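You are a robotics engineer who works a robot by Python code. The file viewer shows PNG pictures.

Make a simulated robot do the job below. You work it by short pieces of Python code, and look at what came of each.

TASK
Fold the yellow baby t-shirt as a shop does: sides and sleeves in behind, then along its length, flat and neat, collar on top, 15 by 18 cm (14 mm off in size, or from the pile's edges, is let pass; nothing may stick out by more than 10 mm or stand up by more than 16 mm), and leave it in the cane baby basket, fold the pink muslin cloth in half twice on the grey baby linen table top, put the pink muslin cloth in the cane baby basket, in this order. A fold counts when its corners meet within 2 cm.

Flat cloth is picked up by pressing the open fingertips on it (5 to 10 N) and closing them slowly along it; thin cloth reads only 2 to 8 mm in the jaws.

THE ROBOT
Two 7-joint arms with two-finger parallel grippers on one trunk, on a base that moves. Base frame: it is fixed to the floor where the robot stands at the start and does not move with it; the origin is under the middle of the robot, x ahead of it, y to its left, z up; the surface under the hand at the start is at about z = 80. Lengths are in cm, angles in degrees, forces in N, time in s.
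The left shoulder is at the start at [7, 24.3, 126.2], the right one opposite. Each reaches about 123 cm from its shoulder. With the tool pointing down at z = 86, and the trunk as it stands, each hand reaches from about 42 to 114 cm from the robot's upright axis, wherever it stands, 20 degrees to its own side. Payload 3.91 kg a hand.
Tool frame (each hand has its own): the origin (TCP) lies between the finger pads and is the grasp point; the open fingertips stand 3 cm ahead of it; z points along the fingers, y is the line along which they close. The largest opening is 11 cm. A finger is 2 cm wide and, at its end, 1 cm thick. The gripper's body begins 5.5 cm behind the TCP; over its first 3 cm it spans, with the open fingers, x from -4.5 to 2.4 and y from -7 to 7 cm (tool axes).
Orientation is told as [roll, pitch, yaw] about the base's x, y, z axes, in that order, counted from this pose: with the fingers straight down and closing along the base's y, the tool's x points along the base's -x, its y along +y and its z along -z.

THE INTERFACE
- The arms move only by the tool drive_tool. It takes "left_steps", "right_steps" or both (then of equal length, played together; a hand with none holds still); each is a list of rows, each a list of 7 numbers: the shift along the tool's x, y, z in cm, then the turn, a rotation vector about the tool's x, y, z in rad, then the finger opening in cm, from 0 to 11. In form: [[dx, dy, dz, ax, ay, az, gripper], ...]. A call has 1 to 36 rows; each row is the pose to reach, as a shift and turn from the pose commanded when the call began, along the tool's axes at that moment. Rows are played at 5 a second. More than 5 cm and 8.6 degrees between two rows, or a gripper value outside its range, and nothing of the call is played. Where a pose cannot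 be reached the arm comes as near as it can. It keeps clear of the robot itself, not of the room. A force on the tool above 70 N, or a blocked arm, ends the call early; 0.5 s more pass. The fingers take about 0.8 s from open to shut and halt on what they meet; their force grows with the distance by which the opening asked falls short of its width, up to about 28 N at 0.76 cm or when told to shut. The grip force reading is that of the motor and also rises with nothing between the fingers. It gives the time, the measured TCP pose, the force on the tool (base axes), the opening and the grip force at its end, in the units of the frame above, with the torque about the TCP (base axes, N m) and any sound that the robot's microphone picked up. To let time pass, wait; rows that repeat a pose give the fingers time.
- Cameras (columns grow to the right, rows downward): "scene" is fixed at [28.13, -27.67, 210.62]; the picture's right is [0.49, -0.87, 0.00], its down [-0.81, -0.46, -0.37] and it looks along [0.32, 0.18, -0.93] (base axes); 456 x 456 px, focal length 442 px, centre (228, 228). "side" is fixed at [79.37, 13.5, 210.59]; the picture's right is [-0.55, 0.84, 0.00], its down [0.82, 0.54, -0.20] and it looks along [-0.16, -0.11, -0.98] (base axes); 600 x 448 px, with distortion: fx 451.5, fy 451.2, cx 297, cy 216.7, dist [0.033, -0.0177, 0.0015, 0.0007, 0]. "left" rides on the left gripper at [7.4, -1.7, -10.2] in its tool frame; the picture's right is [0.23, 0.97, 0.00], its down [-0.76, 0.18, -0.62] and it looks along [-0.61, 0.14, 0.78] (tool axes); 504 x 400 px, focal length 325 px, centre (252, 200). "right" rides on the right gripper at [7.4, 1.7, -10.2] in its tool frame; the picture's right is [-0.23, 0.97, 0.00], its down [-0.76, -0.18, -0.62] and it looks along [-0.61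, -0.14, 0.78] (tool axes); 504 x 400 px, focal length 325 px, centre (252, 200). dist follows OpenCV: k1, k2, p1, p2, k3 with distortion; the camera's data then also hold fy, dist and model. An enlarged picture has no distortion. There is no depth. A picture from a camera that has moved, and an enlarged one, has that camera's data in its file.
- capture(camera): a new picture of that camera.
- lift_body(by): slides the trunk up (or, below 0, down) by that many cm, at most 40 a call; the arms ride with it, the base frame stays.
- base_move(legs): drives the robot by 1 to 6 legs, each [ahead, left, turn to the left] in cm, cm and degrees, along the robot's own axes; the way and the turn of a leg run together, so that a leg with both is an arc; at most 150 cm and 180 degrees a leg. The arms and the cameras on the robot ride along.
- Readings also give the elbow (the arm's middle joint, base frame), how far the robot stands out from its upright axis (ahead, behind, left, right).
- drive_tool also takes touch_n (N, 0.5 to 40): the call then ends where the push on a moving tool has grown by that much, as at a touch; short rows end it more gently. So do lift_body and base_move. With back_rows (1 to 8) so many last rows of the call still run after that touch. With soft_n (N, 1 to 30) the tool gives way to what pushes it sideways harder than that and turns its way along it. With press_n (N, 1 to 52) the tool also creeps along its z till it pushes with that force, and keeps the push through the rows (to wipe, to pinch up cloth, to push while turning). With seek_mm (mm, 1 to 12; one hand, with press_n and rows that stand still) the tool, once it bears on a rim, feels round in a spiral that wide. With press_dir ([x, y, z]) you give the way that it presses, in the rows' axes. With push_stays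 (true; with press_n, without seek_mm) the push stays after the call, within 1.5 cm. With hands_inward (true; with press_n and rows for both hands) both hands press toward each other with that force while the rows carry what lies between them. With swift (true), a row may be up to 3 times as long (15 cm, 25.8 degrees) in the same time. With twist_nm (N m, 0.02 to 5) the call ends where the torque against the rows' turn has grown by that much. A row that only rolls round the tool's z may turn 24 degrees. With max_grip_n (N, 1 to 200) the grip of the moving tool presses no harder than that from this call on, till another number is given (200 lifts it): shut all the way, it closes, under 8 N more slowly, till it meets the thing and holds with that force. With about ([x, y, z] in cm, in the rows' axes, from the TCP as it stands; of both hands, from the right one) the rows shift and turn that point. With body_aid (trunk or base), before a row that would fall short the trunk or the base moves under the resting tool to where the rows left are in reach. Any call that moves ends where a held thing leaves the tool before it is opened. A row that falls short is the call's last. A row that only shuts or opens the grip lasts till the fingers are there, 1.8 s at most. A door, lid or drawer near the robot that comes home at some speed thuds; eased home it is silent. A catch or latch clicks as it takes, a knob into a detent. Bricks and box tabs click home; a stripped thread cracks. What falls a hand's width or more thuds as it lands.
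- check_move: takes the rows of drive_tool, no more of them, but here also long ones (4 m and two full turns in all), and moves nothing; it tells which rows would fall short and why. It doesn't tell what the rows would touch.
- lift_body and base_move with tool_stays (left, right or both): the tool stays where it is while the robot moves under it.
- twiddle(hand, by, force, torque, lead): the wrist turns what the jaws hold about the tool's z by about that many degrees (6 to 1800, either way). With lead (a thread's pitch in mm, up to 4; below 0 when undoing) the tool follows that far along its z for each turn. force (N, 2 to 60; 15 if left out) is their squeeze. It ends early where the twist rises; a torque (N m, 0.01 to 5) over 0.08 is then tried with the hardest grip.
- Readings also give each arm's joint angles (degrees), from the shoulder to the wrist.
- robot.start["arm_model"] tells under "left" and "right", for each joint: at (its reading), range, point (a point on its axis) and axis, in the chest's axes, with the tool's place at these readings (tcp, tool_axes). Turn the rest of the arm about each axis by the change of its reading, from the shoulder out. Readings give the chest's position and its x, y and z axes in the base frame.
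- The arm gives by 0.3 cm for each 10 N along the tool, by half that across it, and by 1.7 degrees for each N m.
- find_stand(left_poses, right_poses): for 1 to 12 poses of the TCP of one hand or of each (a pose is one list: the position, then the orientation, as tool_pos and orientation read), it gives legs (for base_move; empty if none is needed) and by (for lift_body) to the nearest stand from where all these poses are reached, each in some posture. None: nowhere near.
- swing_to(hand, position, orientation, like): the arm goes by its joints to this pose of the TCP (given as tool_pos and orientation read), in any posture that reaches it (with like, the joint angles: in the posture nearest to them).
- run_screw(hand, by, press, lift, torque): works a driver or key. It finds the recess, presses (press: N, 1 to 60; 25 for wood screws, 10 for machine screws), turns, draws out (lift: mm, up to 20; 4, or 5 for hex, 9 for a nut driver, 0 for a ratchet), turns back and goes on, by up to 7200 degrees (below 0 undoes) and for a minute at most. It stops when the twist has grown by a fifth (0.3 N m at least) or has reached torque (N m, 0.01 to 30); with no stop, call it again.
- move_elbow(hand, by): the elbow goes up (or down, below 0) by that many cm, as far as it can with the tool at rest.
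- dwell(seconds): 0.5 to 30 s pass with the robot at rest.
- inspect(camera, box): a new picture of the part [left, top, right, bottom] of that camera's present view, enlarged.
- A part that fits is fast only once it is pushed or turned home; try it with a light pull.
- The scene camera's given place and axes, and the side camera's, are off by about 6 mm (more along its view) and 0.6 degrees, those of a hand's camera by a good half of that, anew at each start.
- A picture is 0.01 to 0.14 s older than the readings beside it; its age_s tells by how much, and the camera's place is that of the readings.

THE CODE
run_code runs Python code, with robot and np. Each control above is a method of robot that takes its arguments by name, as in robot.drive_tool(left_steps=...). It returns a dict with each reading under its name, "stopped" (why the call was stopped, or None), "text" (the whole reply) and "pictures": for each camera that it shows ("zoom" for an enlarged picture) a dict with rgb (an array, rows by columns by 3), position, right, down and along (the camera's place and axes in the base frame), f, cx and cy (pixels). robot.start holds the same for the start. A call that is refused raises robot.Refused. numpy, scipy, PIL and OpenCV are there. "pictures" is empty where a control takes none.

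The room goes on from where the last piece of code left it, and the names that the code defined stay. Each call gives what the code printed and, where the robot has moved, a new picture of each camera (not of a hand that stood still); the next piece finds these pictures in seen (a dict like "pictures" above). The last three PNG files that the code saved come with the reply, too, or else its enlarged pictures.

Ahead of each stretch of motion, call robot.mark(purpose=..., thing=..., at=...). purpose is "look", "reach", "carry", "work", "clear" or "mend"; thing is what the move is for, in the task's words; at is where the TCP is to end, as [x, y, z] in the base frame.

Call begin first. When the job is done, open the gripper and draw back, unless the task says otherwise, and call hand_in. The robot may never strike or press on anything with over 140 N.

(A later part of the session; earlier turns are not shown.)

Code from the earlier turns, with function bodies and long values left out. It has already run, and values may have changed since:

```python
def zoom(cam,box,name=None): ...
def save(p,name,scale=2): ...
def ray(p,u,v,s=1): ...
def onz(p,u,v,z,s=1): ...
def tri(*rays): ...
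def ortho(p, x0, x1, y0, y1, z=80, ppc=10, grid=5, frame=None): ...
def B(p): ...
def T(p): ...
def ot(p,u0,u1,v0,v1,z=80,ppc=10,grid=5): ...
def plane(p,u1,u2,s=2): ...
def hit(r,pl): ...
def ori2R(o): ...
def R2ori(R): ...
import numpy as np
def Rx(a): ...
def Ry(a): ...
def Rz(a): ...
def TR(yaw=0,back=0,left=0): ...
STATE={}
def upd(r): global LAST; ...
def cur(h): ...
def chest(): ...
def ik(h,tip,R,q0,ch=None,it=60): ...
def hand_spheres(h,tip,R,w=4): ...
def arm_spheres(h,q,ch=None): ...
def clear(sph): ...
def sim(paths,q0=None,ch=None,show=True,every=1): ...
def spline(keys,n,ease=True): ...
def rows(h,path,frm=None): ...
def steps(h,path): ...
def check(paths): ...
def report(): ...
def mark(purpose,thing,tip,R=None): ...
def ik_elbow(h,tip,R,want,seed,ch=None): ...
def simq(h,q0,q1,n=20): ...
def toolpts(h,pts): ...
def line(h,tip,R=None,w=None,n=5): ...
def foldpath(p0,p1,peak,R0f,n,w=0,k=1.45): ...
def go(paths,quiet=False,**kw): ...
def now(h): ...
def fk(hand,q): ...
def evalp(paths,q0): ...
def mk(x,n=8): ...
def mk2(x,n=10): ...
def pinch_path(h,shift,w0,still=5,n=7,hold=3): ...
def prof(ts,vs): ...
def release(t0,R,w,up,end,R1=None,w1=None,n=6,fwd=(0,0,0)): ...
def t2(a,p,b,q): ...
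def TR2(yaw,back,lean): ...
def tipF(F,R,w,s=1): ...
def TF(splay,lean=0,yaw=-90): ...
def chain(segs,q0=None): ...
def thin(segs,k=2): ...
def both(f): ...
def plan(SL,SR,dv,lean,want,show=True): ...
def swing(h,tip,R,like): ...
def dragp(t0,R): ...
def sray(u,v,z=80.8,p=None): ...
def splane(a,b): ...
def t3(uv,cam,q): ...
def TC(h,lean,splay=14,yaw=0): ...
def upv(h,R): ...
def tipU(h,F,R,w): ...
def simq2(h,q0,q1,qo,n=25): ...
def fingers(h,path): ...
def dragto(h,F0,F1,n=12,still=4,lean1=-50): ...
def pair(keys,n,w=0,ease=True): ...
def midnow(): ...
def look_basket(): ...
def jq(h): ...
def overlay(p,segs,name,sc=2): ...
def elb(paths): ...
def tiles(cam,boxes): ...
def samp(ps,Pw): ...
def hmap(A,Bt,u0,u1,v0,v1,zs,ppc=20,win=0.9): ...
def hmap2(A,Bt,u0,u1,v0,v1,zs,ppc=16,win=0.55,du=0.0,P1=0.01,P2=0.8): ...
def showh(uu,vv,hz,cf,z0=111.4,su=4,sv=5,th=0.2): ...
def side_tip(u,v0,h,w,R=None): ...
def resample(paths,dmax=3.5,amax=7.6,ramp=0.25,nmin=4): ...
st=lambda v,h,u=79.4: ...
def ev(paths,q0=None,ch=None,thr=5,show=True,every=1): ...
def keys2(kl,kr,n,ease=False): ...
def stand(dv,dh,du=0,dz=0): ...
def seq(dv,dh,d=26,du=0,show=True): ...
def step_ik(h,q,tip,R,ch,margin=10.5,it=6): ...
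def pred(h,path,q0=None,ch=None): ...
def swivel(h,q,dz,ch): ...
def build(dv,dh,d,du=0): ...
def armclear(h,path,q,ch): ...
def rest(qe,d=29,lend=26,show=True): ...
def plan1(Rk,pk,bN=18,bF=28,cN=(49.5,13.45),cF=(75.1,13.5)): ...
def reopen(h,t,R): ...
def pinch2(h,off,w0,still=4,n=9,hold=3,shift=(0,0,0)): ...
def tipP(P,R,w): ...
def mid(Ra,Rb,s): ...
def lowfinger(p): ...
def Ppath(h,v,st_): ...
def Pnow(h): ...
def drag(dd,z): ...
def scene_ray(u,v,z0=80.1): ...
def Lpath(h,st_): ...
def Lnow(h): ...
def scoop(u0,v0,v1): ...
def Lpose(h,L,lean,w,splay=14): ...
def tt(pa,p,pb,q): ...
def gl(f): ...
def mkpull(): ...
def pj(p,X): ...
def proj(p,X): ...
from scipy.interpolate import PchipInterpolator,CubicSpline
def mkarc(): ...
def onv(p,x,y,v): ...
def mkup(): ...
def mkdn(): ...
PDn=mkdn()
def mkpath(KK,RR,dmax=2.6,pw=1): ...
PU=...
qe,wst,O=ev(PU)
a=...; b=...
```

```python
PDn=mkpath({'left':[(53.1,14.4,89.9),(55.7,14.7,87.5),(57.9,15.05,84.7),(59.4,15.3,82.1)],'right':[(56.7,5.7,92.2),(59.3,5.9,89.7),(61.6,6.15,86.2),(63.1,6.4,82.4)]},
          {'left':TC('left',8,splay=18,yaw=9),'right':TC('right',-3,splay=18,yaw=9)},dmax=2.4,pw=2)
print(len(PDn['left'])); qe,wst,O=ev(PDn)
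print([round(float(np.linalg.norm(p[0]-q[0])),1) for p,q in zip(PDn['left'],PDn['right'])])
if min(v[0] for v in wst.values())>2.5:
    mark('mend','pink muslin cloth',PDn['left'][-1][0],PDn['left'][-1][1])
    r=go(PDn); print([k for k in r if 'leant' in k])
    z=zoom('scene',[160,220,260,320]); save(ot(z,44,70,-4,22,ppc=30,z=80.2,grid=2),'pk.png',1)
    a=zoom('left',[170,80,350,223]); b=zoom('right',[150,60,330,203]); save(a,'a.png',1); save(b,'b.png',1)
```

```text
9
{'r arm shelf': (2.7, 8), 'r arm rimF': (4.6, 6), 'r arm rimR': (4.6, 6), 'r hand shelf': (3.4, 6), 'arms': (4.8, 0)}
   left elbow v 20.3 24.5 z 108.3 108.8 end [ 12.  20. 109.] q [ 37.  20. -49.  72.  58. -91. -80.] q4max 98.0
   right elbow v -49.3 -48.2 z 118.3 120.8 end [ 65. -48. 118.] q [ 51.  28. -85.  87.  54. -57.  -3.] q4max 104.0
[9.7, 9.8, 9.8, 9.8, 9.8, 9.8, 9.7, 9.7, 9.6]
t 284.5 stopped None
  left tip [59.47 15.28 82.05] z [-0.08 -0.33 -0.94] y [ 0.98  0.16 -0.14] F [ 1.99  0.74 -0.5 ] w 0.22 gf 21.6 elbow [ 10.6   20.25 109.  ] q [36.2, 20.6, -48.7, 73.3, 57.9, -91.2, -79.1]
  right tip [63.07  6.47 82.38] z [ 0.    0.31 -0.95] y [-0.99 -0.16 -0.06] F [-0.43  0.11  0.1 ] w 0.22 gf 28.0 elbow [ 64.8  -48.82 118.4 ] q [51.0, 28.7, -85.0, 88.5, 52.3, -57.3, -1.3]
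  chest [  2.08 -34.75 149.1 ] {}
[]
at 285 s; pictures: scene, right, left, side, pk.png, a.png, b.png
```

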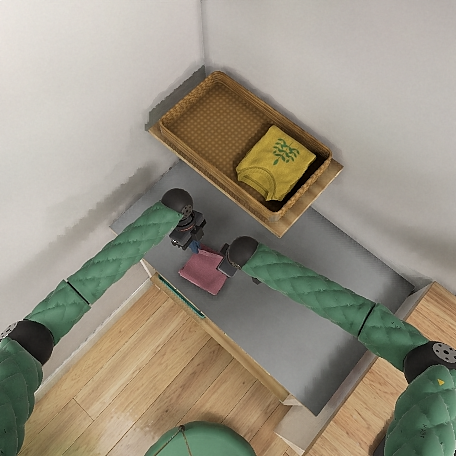

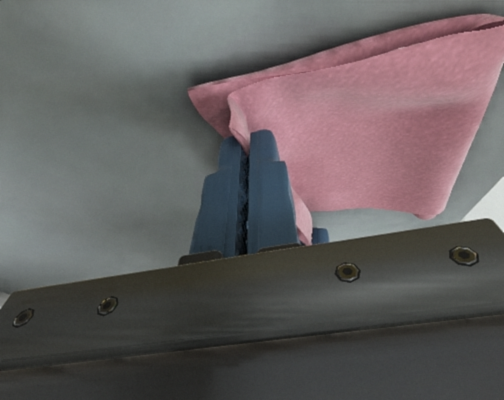

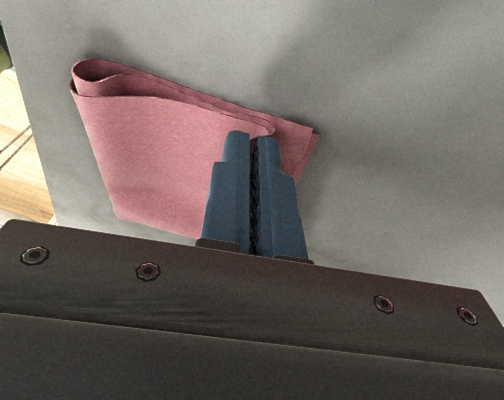

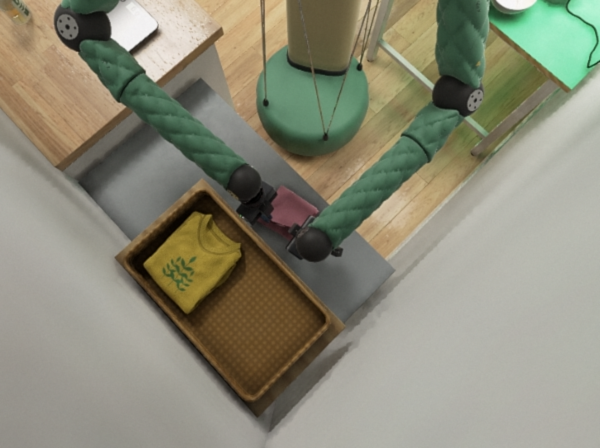

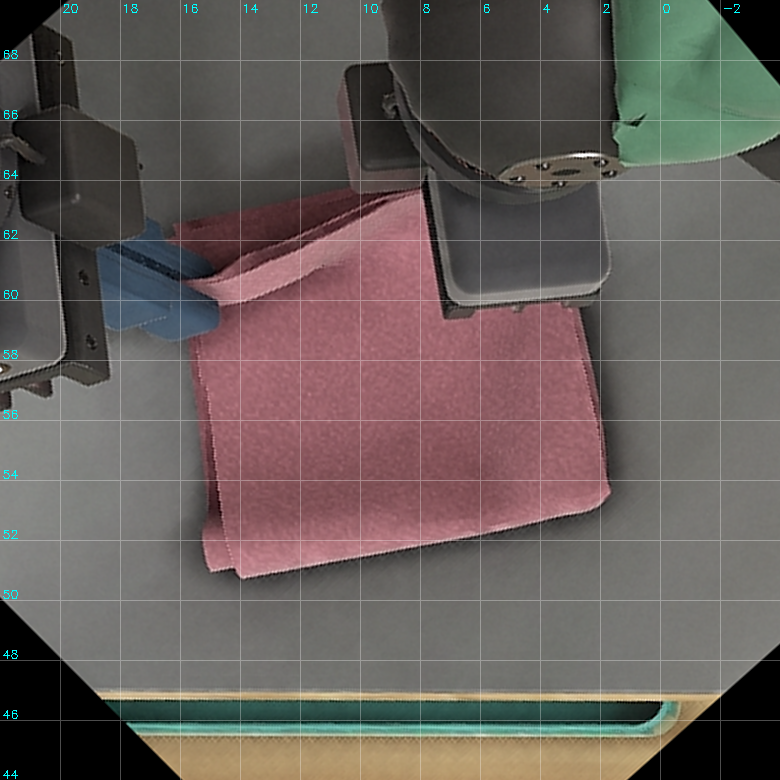

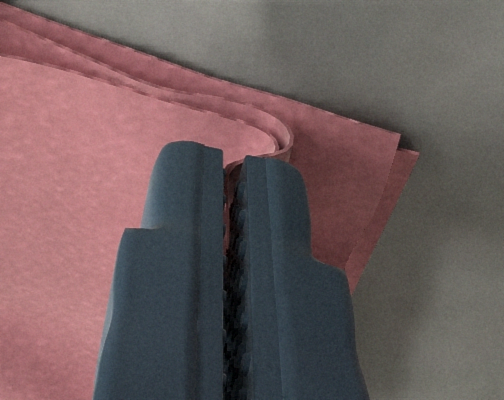

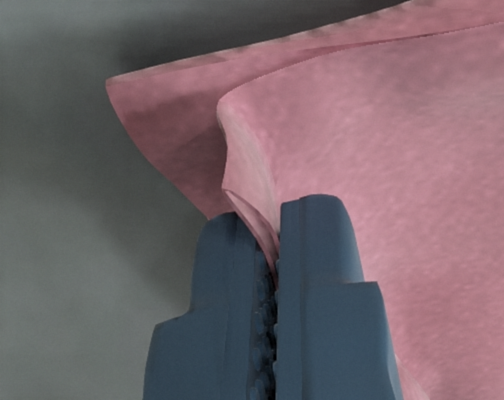

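```python
print('far L',T(onz(a,419,152,80.05)),T(onz(a,401,134,80.2)))
for vv in (15.5,15.9):
    X=np.array([onv(a,x,y,vv) for x,y in[(150,90),(230,112),(270,120),(285,135),(280,152),(258,158),(235,168)]]); print(X.round(2))
print('far R',[T(onz(b,106,80,zz)).round(2) for zz in(80.3,80.7,81.1)])
print('right bend',[onv(b,218,104,vv).round(2) for vv in(3.3,3.7,4.1)],'corner',[onv(b,224,188,vv).round(2) for vv in(3.3,3.7,4.1)])
a2=zoom('left',[215,105,305,176]); save(a2,'a2.png',2)
s2=zoom('side',[262,195,322,240]); save(s2,'s2.png',1)
s1=zoom('scene',[180,235,225,280]); save(s1,'s1.png',2)
```

```text
far L [62.28 16.2  80.05] [61.75 16.51 80.2 ]
[[57.56 15.5  80.69]
 [58.97 15.5  80.36]
 [59.69 15.5  80.11]
 [60.02 15.5  80.3 ]
 [60.01 15.5  80.75]
 [59.66 15.5  81.11]
 [59.32 15.5  81.56]]
[[57.55 15.9  81.13]
 [58.91 15.9  80.81]
 [59.6  15.9  80.57]
 [59.92 15.9  80.76]
 [59.91 15.9  81.19]
 [59.57 15.9  81.54]
 [59.25 15.9  81.96]]
far R [array([65.79,  4.36, 80.3 ]), array([65.68,  4.06, 80.7 ]), array([65.57,  3.75, 81.1 ])]
right bend [array([63.8 ,  3.3 , 82.35]), array([63.86,  3.7 , 81.86]), array([63.92,  4.1 , 81.37])] corner [array([63.68,  3.3 , 83.98]), array([63.74,  3.7 , 83.56]), array([63.79,  4.1 , 83.15])]
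at 285 s; pictures: a2.png, s2.png, s1.png
```

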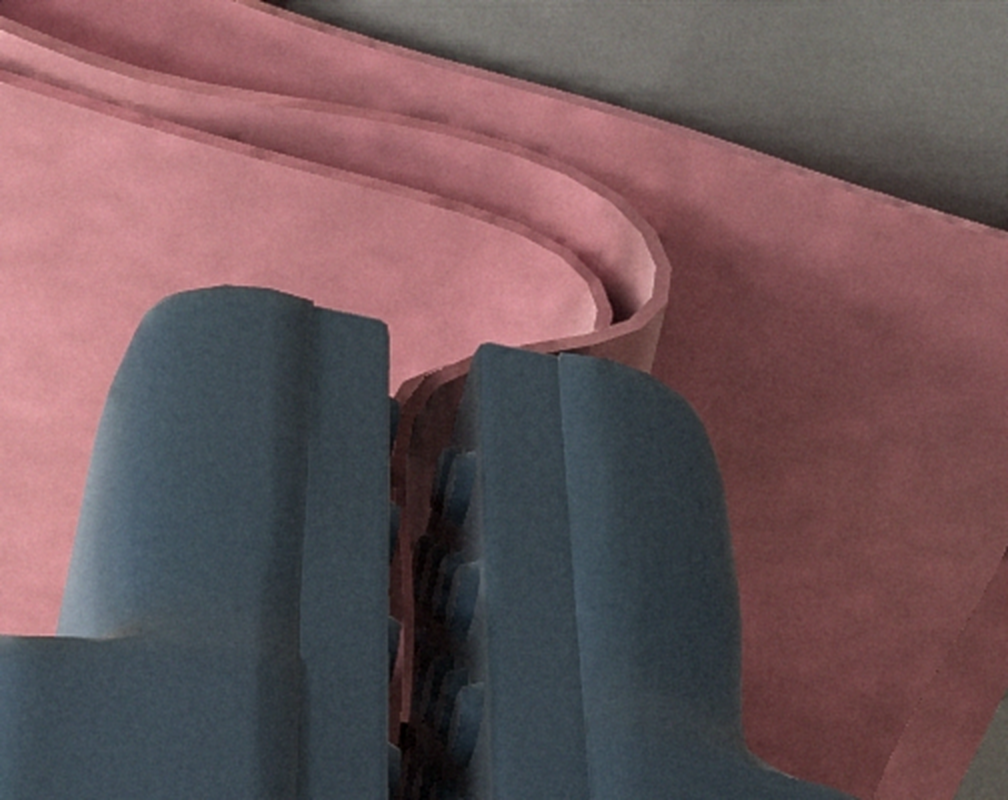

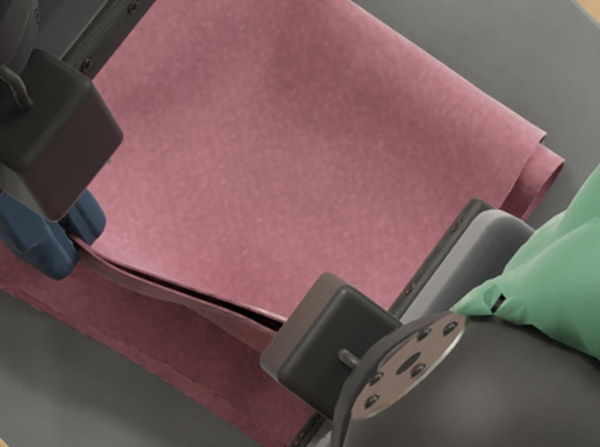

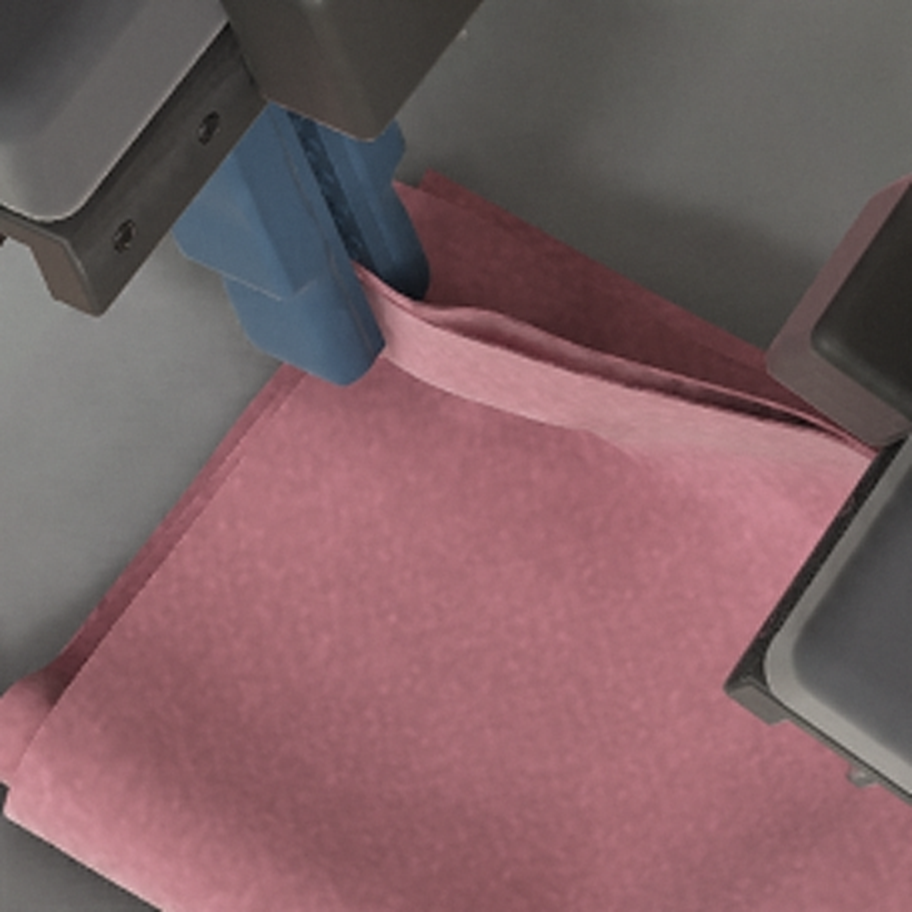

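```python
Rl_,Rr_=TC('left',12,splay=18,yaw=9),TC('right',-3,splay=18,yaw=9)
t_,Ra=now('left'); tr_,Rb=now('right')
PR={'left':[(t_+np.array([0.25,0.04,0.25]),mid(Ra,Rl_,0.3),0),(t_+np.array([0.7,0.1,0.6]),mid(Ra,Rl_,0.8),0),(t_+np.array([0.95,0.15,0.7]),Rl_,0.6),
            (t_+np.array([1.1,0.17,0.8]),Rl_,1.8),(t_+np.array([1.25,0.2,1.2]),Rl_,2.0),(t_+np.array([1.35,0.3,2.1]),Rl_,2.0),(t_+np.array([1.2,0.4,3.2]),mid(Rl_,Ra,0.5),2.0),(t_+np.array([1.0,0.4,3.8]),Ra,2.0)],
    'right':[(tr_+np.array([0.05,0,0.2]),Rb,0),(tr_+np.array([0.1,0,0.45]),Rb,0),(tr_+np.array([0.15,0,0.5]),Rb,0.6),
            (tr_+np.array([0.2,0,0.6]),Rb,1.8),(tr_+np.array([0.3,0,1.0]),Rb,2.0),(tr_+np.array([0.35,-0.1,1.9]),Rb,2.0),(tr_+np.array([0.2,-0.2,3.0]),Rb,2.0),(tr_+np.array([0.0,-0.2,3.6]),Rb,2.0)]}
qe,wst,O=ev(PR)
if min(v[0] for v in wst.values())>1.9:
    mark('clear','pink muslin cloth',PR['left'][-1][0],PR['left'][-1][1])
    r=go(PR); print([k for k in r if 'leant' in k])
    z=zoom('scene',[160,220,260,320]); save(ot(z,44,70,-4,22,ppc=30,z=80.2,grid=2),'pk.png',1)
    a=zoom('left',[220,30,380,157]); b=zoom('right',[130,0,330,159]); save(a,'a.png',1); save(b,'b.png',1)
```

```text
{'l arm shelf': (2.4, 5), 'l arm rimF': (4.1, 5), 'l hand shelf': (2.1, 5), 'l hand rimF': (3.8, 5), 'r arm shelf': (1.5, 6), 'r arm rimF': (3.2, 6), 'r arm rimR': (3.2, 6), 'r hand shelf': (1.9, 6), 'r hand rimF': (3.4, 7), 'r hand rimR': (3.5, 7)}
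   left elbow v 20.0 21.3 z 109.1 110.1 end [ 12.  21. 110.] q [ 38.  20. -48.  74.  59. -94. -78.] q4max 74.0
   right elbow v -49.0 -48.3 z 118.3 119.7 end [ 66. -49. 120.] q [ 52.  30. -84.  91.  54. -59.  -1.] q4max 91.0
at 285 s; pictures: none, as the robot has not moved
```

```python
Rr_=TC('right',-8,splay=18,yaw=9); Rl_=TC('left',10,splay=18,yaw=9); Rl2=TC('left',2,splay=18,yaw=9)
fr=[0,0.05,0.1,0.2,0.4,0.7,0.9,1]
PR['right']=[(p[0],mid(Rb,Rr_,f),p[2]) for p,f in zip(PR['right'],fr)]
RL=[mid(Ra,Rl_,0.3),mid(Ra,Rl_,0.8),Rl_,Rl_,mid(Rl_,Rl2,0.15),mid(Rl_,Rl2,0.45),mid(Rl_,Rl2,0.85),Rl2]
PR['left']=[(p[0],R_,p[2]) for p,R_ in zip(PR['left'],RL)]
qe,wst,O=ev(PR)
if min(v[0] for v in wst.values())>2.2:
    mark('clear','pink muslin cloth',PR['left'][-1][0],PR['left'][-1][1])
    r=go(PR); print([k for k in r if 'leant' in k])
    z=zoom('scene',[160,220,260,320]); save(ot(z,44,70,-4,22,ppc=30,z=80.2,grid=2),'pk.png',1)
    a=zoom('left',[220,30,380,157]); b=zoom('right',[130,0,330,159]); save(a,'a.png',1); save(b,'b.png',1)
```

```text
{'l arm shelf': (3.8, 4), 'l hand shelf': (3.5, 4), 'r arm shelf': (2.5, 0), 'r arm rimF': (4.4, 1), 'r arm rimR': (4.4, 1), 'r hand shelf': (3.3, 1)}
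   left elbow v 20.2 21.6 z 109.0 109.6 end [ 10.  22. 109.] q [ 36.  22. -47.  78.  58. -89. -79.] q4max 78.0
   right elbow v -49.2 -48.3 z 118.3 119.5 end [ 66. -49. 119.] q [ 52.  30. -85.  93.  47. -60.   2.] q4max 93.0
t 286.5 stopped None
  left tip [60.34 15.67 85.87] z [ 0.01 -0.31 -0.95] y [ 0.99  0.16 -0.04] F [ 1.62  0.56 -0.7 ] w 1.98 gf 0.0 elbow [  9.22  21.38 109.3 ] q [35.8, 22.5, -47.1, 78.9, 57.7, -89.4, -78.5]
  right tip [63.07  6.31 85.98] z [ 0.08  0.33 -0.94] y [-0.98 -0.16 -0.14] F [-0.41  0.01  0.  ] w 2.02 gf 0.0 elbow [ 65.62 -49.77 119.5 ] q [52.0, 30.0, -84.8, 93.5, 46.7, -60.3, 2.7]
  chest [  2.   -34.76 149.1 ] {}
[]
at 287 s; pictures: scene, right, left, side, pk.png, a.png, b.png
```

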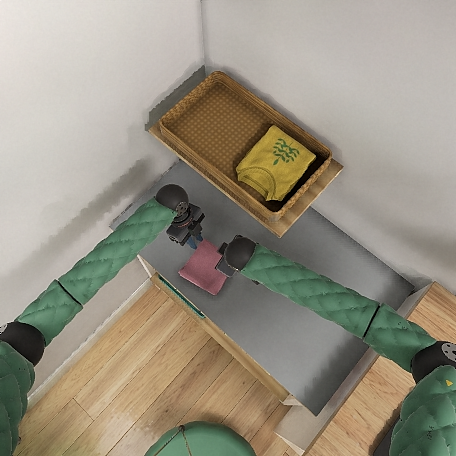

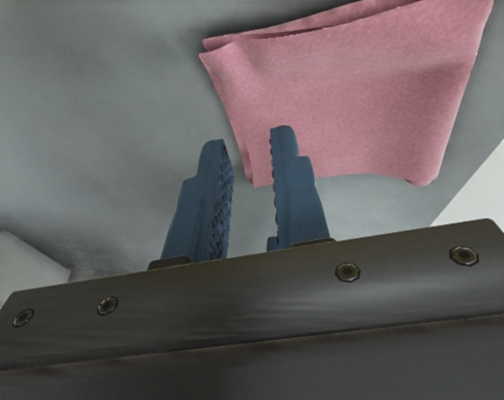

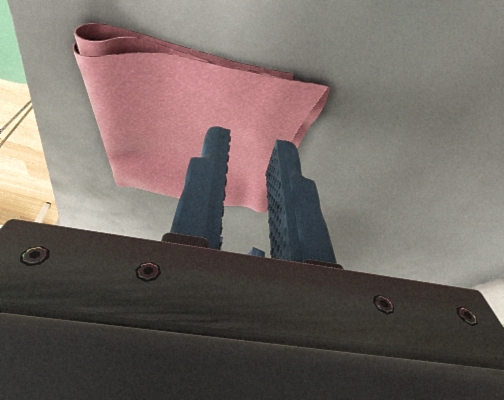

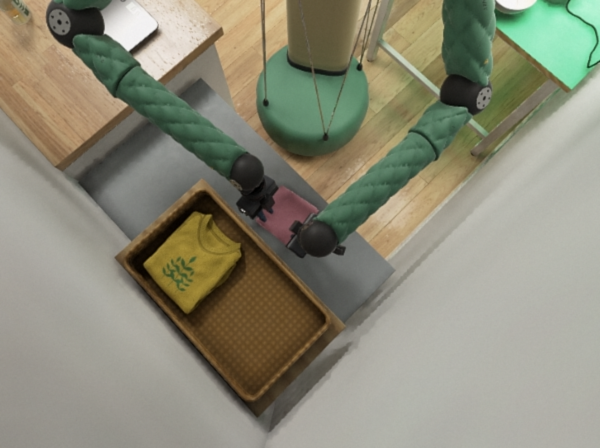

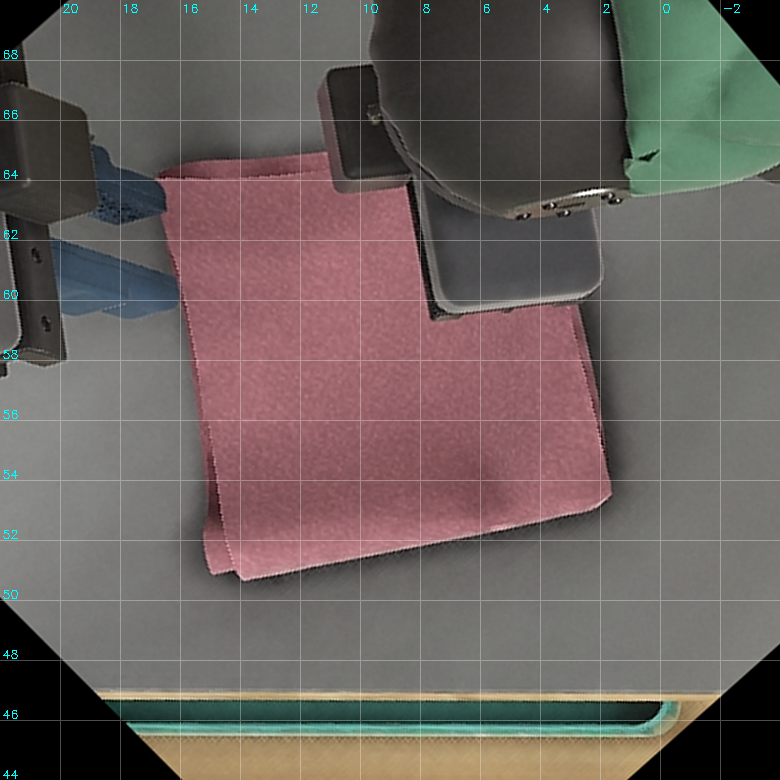

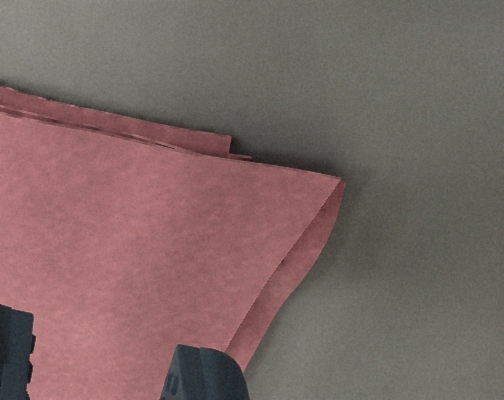

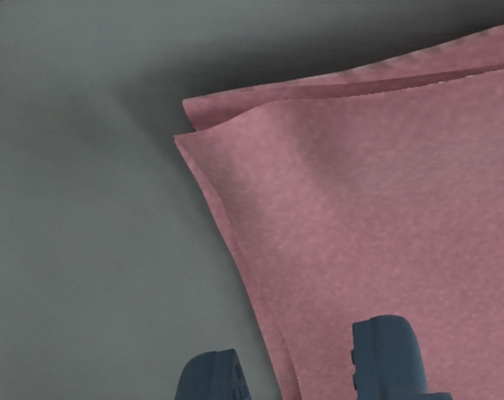

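```python
print('L2',T(onz(a,231,135,80.25)),'L1',T(onz(a,252,156,80.1)),'L4',T(onz(a,340,178,80.35)),'L3',T(onz(a,346,181,80.2)))
print('L3 edge',T(onz(a,325,250,80.15)),'L4 edge',T(onz(a,290,250,80.5)))
print('R bottom',T(onz(b,183,100,81.0)),'R top',T(onz(b,174,137,81.3)))
PM=mkpath({'left':[(62.6,15.8,85.2),(64.4,15.85,82.8),(64.7,15.85,80.7)],'right':[(61.5,5.2,86.0),(59.3,4.0,85.8),(57.3,3.2,85.0)]},
          {'left':TC('left',-7,splay=3,yaw=7),'right':TC('right',-8,splay=20,yaw=9)},dmax=2.4)
n_=len(PM['left']); PM['left']=[(p[0],p[1],max(0,2.0*(1-(i+1)/(n_-2)))) for i,p in enumerate(PM['left'])]; PM['right']=[(p[0],p[1],max(0,2.0*(1-(i+1)/(n_-2)))) for i,p in enumerate(PM['right'])]
print(n_); qe,wst,O=ev(PM)
```

```text
L2 [61.68 16.67 80.25] L1 [62.25 16.37 80.1 ] L4 [63.78 16.81 80.35] L3 [63.97 16.71 80.2 ]
L3 edge [64.48 15.19 80.15] L4 edge [63.74 15.14 80.5 ]
R bottom [65.66  3.81 81.  ] R top [65.91  4.4  81.3 ]
6
{'l arm shelf': (3.5, 2), 'l hand shelf': (3.2, 2), 'l hand rimF': (4.7, 2), 'r arm shelf': (3.7, 0), 'r hand shelf': (4.2, 0)}
   left elbow v 19.8 21.5 z 108.7 109.4 end [ 12.  20. 109.] q [ 37.  19. -54.  74.  41. -79. -77.] q4max 77.0
   right elbow v -52.4 -49.6 z 117.6 119.2 end [ 65. -52. 118.] q [ 48.  32. -86. 100.  41. -60.   8.] q4max 100.0
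at 287 s; pictures: none, as the robot has not moved
```

```python
PM=mkpath({'left':[(62.6,15.9,85.2),(64.35,16.0,82.8),(64.65,16.0,80.65)],'right':[(61.5,5.2,86.0),(59.3,4.2,85.8),(57.3,3.6,85.0)]},
          {'left':TC('left',-7,splay=2,yaw=3),'right':TC('right',-8,splay=20,yaw=9)},dmax=2.2)
n_=len(PM['left'])
for h in PM: PM[h]=[(p[0],p[1],max(0,2.0*(1-(i+1)/(n_-2)))) for i,p in enumerate(PM[h])]
qe,wst,O=ev(PM)
mark('mend','pink muslin cloth',(63.25,15.8,80.3),PM['left'][-1][1])
r=go(PM); print([k for k in r if 'leant' in k])
F0=np.array(STATE['left_wrist_force']); print(F0)
a=zoom('left',[170,80,350,223]); save(a,'a.png',1)
z=zoom('scene',[160,220,260,320]); save(ot(z,44,70,-4,22,ppc=30,z=80.2,grid=2),'pk.png',1)
```

```text
{'l arm shelf': (3.5, 3), 'l hand shelf': (3.2, 3), 'l hand rimF': (4.7, 2), 'r arm shelf': (3.6, 0), 'r hand shelf': (4.1, 0), 'arms': (4.5, 6)}
   left elbow v 20.1 21.5 z 109.0 109.6 end [ 12.  20. 109.] q [ 38.  19. -55.  74.  41. -78. -80.] q4max 77.0
   right elbow v -52.0 -49.5 z 117.6 119.3 end [ 65. -52. 118.] q [ 48.  32. -86.  99.  41. -60.   8.] q4max 99.0
t 288.4 stopped None
  left tip [64.66 15.96 80.55] z [ 0.12 -0.03 -0.99] y [0.99 0.05 0.12] F [ 1.91  0.62 -0.5 ] w 0.0 gf 21.9 elbow [ 11.59  19.95 109.2 ] q [37.3, 20.0, -55.0, 75.7, 41.1, -78.7, -79.9]
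  right tip [57.26  3.66 84.99] z [ 0.08  0.36 -0.93] y [-0.98 -0.15 -0.14] F [-0.31  0.03 -0.1 ] w 0.0 gf 20.7 elbow [ 64.45 -52.38 117.8 ] q [48.8, 31.8, -85.9, 100.2, 40.3, -60.4, 8.9]
  chest [  2.06 -34.82 149.13] {}
[]
[ 2.   0.2 -0.5]
at 288 s; pictures: scene, right, left, side, a.png, pk.png
```

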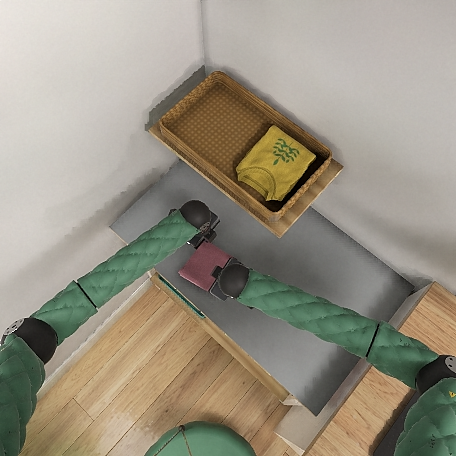

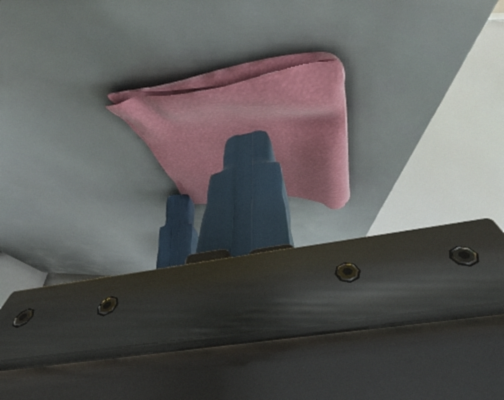

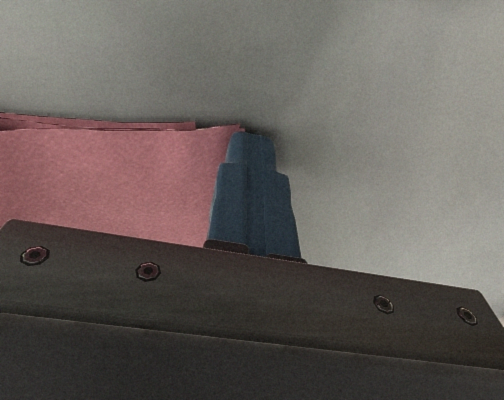

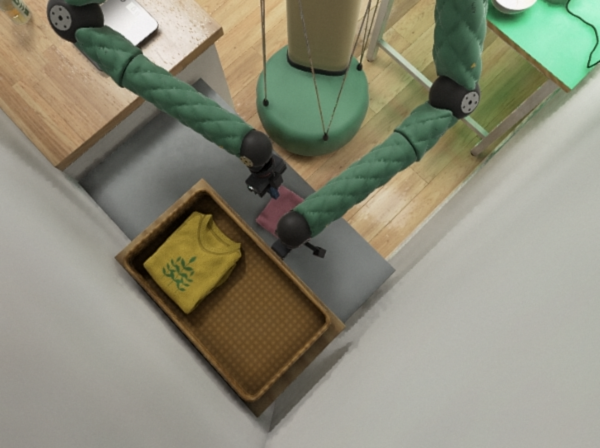

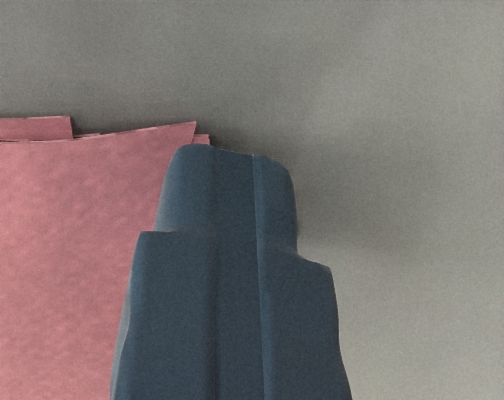

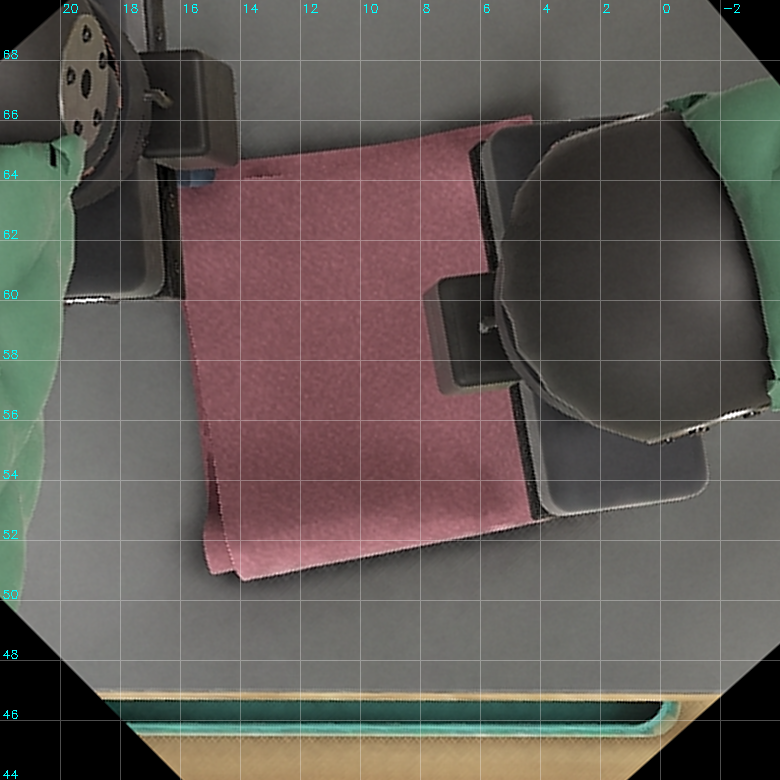

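```python
Rl_=now('left')[1]
r=go({'left':[(np.array([64.45,16.05,80.5]),Rl_,0),(np.array([64.35,16.1,80.3]),Rl_,0),(np.array([64.35,16.1,80.26]),Rl_,0)]})
dF=T(np.array(STATE['left_wrist_force'])-F0); print('dF',dF)
a=zoom('left',[170,80,350,223]); save(a,'a0.png',1)
if 1.0<dF[2]<7:
    zz=80.26
    r=go({'left':[(np.array([64.35-1.35*s,16.1-0.2*s,zz]),Rl_,0) for s in(0.12,0.35,0.62,0.86,1.0)]})
    print('dF',T(np.array(STATE['left_wrist_force'])-F0))
    a=zoom('left',[30,70,290,276]); save(a,'a.png',2)
    z=zoom('scene',[160,220,260,320]); save(ot(z,44,70,-4,22,ppc=30,z=80.2,grid=2),'pk.png',1)
```

```text
t 289.1 stopped None
  left tip [64.4  16.06 80.31] z [ 0.12 -0.03 -0.99] y [0.99 0.05 0.12] F [ 1.81 -0.32  2.6 ] w 0.0 gf 22.1 elbow [ 11.37  20.01 109.1 ] q [37.0, 20.2, -55.0, 75.7, 41.1, -78.5, -79.9]
  right tip [57.27  3.65 85.  ] z [ 0.08  0.36 -0.93] y [-0.98 -0.15 -0.14] F [-0.39 -0.09  0.  ] w 0.0 gf 19.7 elbow [ 64.45 -52.38 117.8 ] q [48.8, 31.8, -85.9, 100.2, 40.4, -60.4, 8.9]
  chest [  2.03 -34.83 149.14] {}
dF [-0.1  -0.94  3.1 ]
t 290.6 stopped None
  left tip [63.03 15.88 80.3 ] z [ 0.12 -0.03 -0.99] y [0.99 0.05 0.12] F [2.29 0.3  4.3 ] w 0.0 gf 22.2 elbow [ 10.05  20.43 108.9 ] q [36.1, 21.4, -55.0, 77.9, 41.0, -78.7, -79.2]
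  right tip [57.27  3.65 84.99] z [ 0.08  0.36 -0.93] y [-0.98 -0.15 -0.14] F [-0.53  0.09 -0.1 ] w 0.0 gf 20.6 elbow [ 64.45 -52.38 117.8 ] q [48.8, 31.8, -85.9, 100.2, 40.4, -60.3, 8.9]
  chest [  2.   -34.85 149.14] {}
dF [ 0.38 -0.33  4.8 ]
at 291 s; pictures: scene, left, side, a0.png, a.png, pk.png
```

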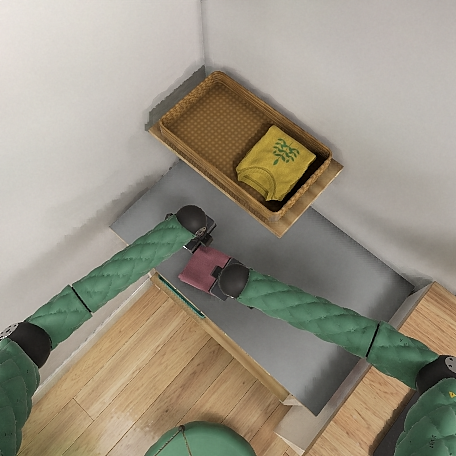

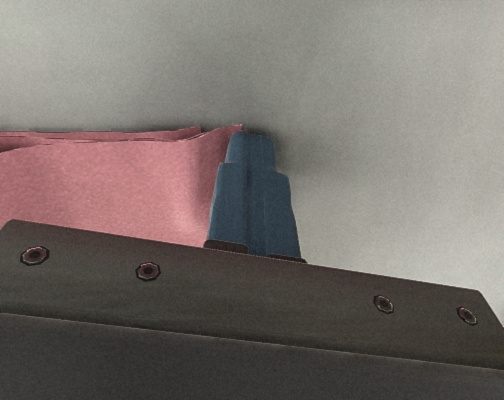

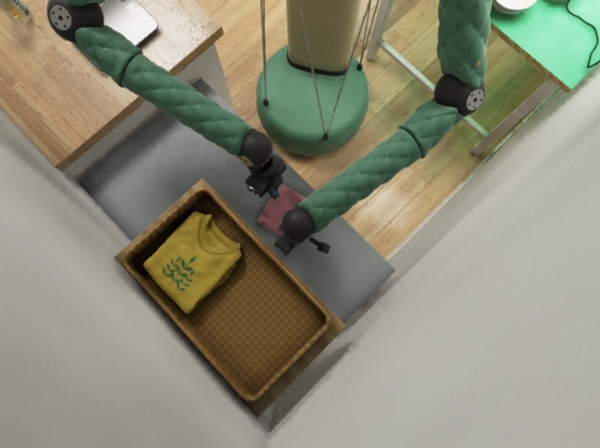

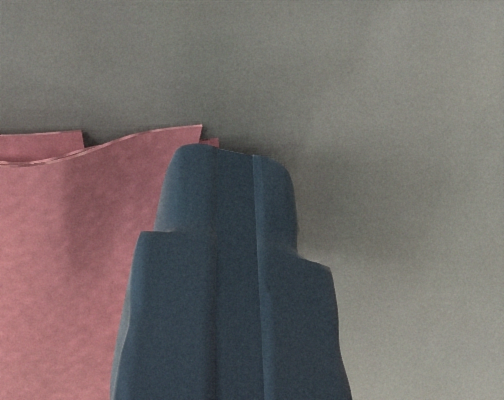

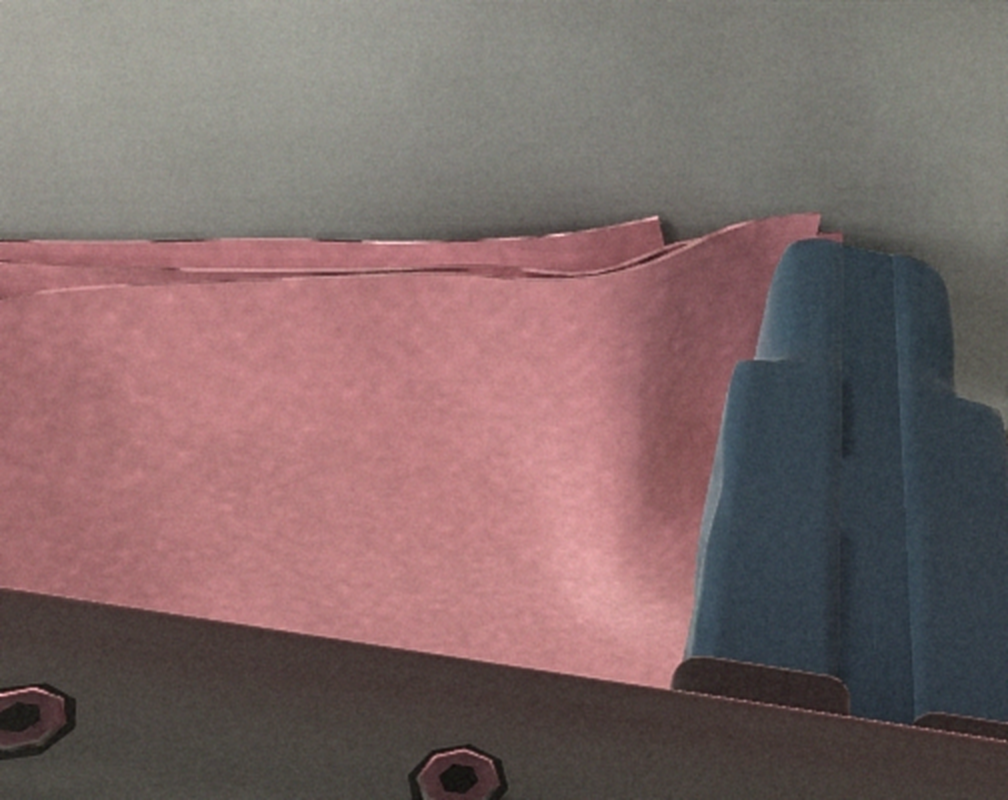

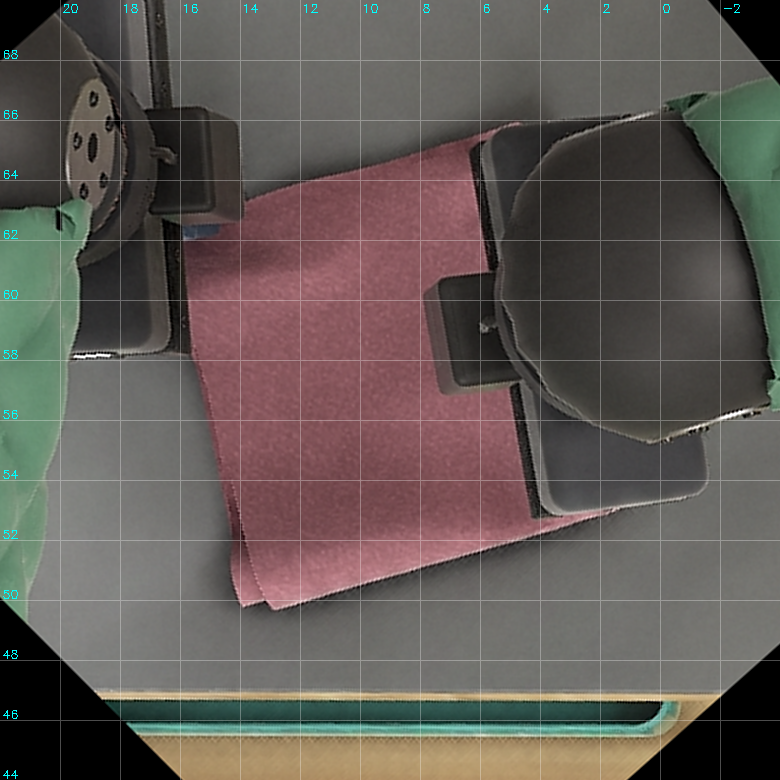

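```python
pr=robot.capture(camera='right')['pictures']['right']; save(pr,'r.png',2)
s2=zoom('side',[252,168,322,220]); save(s2,'s2.png',1)
ax_=np.array([np.cos(np.radians(14.8)),np.sin(np.radians(14.8)),0]); lf_=np.array([-ax_[1],ax_[0],0])
E_=np.array([49.55,12.75,0]); S_=E_+2.4*ax_-1.1*lf_; print(S_)
PM=mkpath({'left':[(62.6,15.8,82.2),(58,14.2,84.6),(53.6,12.8,84.2),(S_[0]+0.4,S_[1]+0.1,82.8)],'right':[(57.9,4.0,83.8),(58.4,4.4,82.2),(58.6,4.5,81.1)]},
          {'left':TC('left',-3,splay=8,yaw=14.8),'right':TC('right',0,splay=22,yaw=14.8)},dmax=2.8)
n_=len(PM['left']); PM['right']=[(p[0],p[1],min(4,4.0*(i+1)/(n_-3))) for i,p in enumerate(PM['right'])]
print(n_); qe,wst,O=ev(PM)
```

```text
[52.15 12.3   0.  ]
8
{'arms': (3.1, 3)}
   left elbow v 20.7 22.3 z 106.8 109.0 end [  1.  22. 107.] q [ 28.  28. -50.  93.  45. -85. -65.] q4max 93.0
   right elbow v -51.9 -50.7 z 117.5 117.8 end [ 65. -51. 117.] q [ 49.  30. -86.  91.  57. -52.  -8.] q4max 99.0
at 291 s; pictures: r.png, s2.png
```

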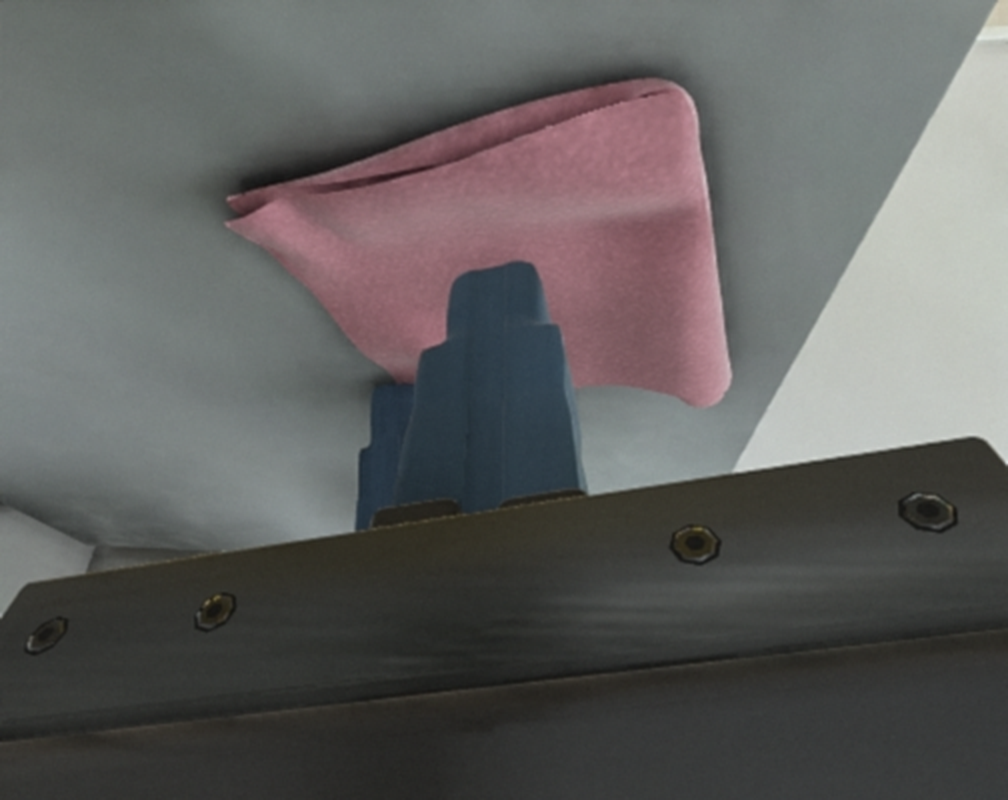

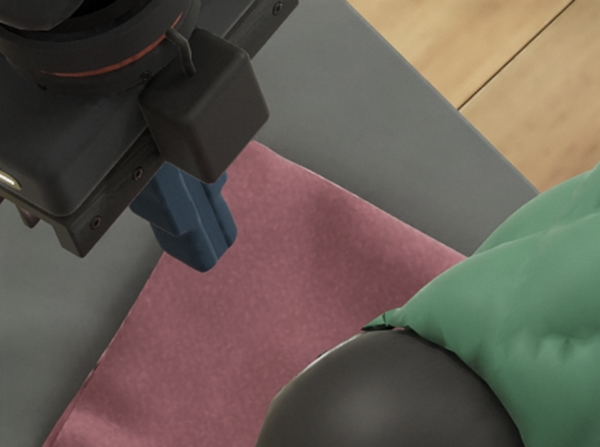

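```python
print([T(onz(pr,x/2,y/2,81.4)).round(2) for x,y in[(225,223),(330,192),(470,158),(600,112),(690,95)]])
mark('mend','pink muslin cloth',PM['left'][-1][0],PM['left'][-1][1])
r=go(PM); print([k for k in r if 'leant' in k])
F0={h:np.array(STATE[h+'_wrist_force']) for h in('left','right')}
z=zoom('scene',[160,220,260,320]); save(ot(z,44,70,-4,22,ppc=30,z=80.2,grid=2),'pk.png',1)
a=zoom('left',[180,60,504,317]); save(a,'a.png',2)
```

```text
[array([65.49,  4.59, 81.4 ]), array([62.1,  3.5, 81.4]), array([58.26,  2.47, 81.4 ]), array([55.16,  1.26, 81.4 ]), array([53.24,  0.88, 81.4 ])]
t 292.6 stopped None
  left tip [52.59 12.36 82.71] z [ 0.09 -0.12 -0.99] y [0.96 0.26 0.05] F [ 1.86  0.41 -0.6 ] w 0.0 gf 22.0 elbow [  0.34  21.27 106.7 ] q [27.2, 28.2, -49.6, 93.7, 44.2, -85.0, -65.2]
  right tip [58.55  4.6  81.07] z [-0.09  0.36 -0.93] y [-0.97 -0.26  0.  ] F [-0.29 -0.06 -0.3 ] w 4.0 gf 0.0 elbow [ 64.29 -51.19 117.6 ] q [48.9, 30.6, -86.0, 91.5, 55.7, -52.7, -7.0]
  chest [  1.93 -34.8  149.17] {}
[]
at 293 s; pictures: scene, right, left, side, pk.png, a.png
```

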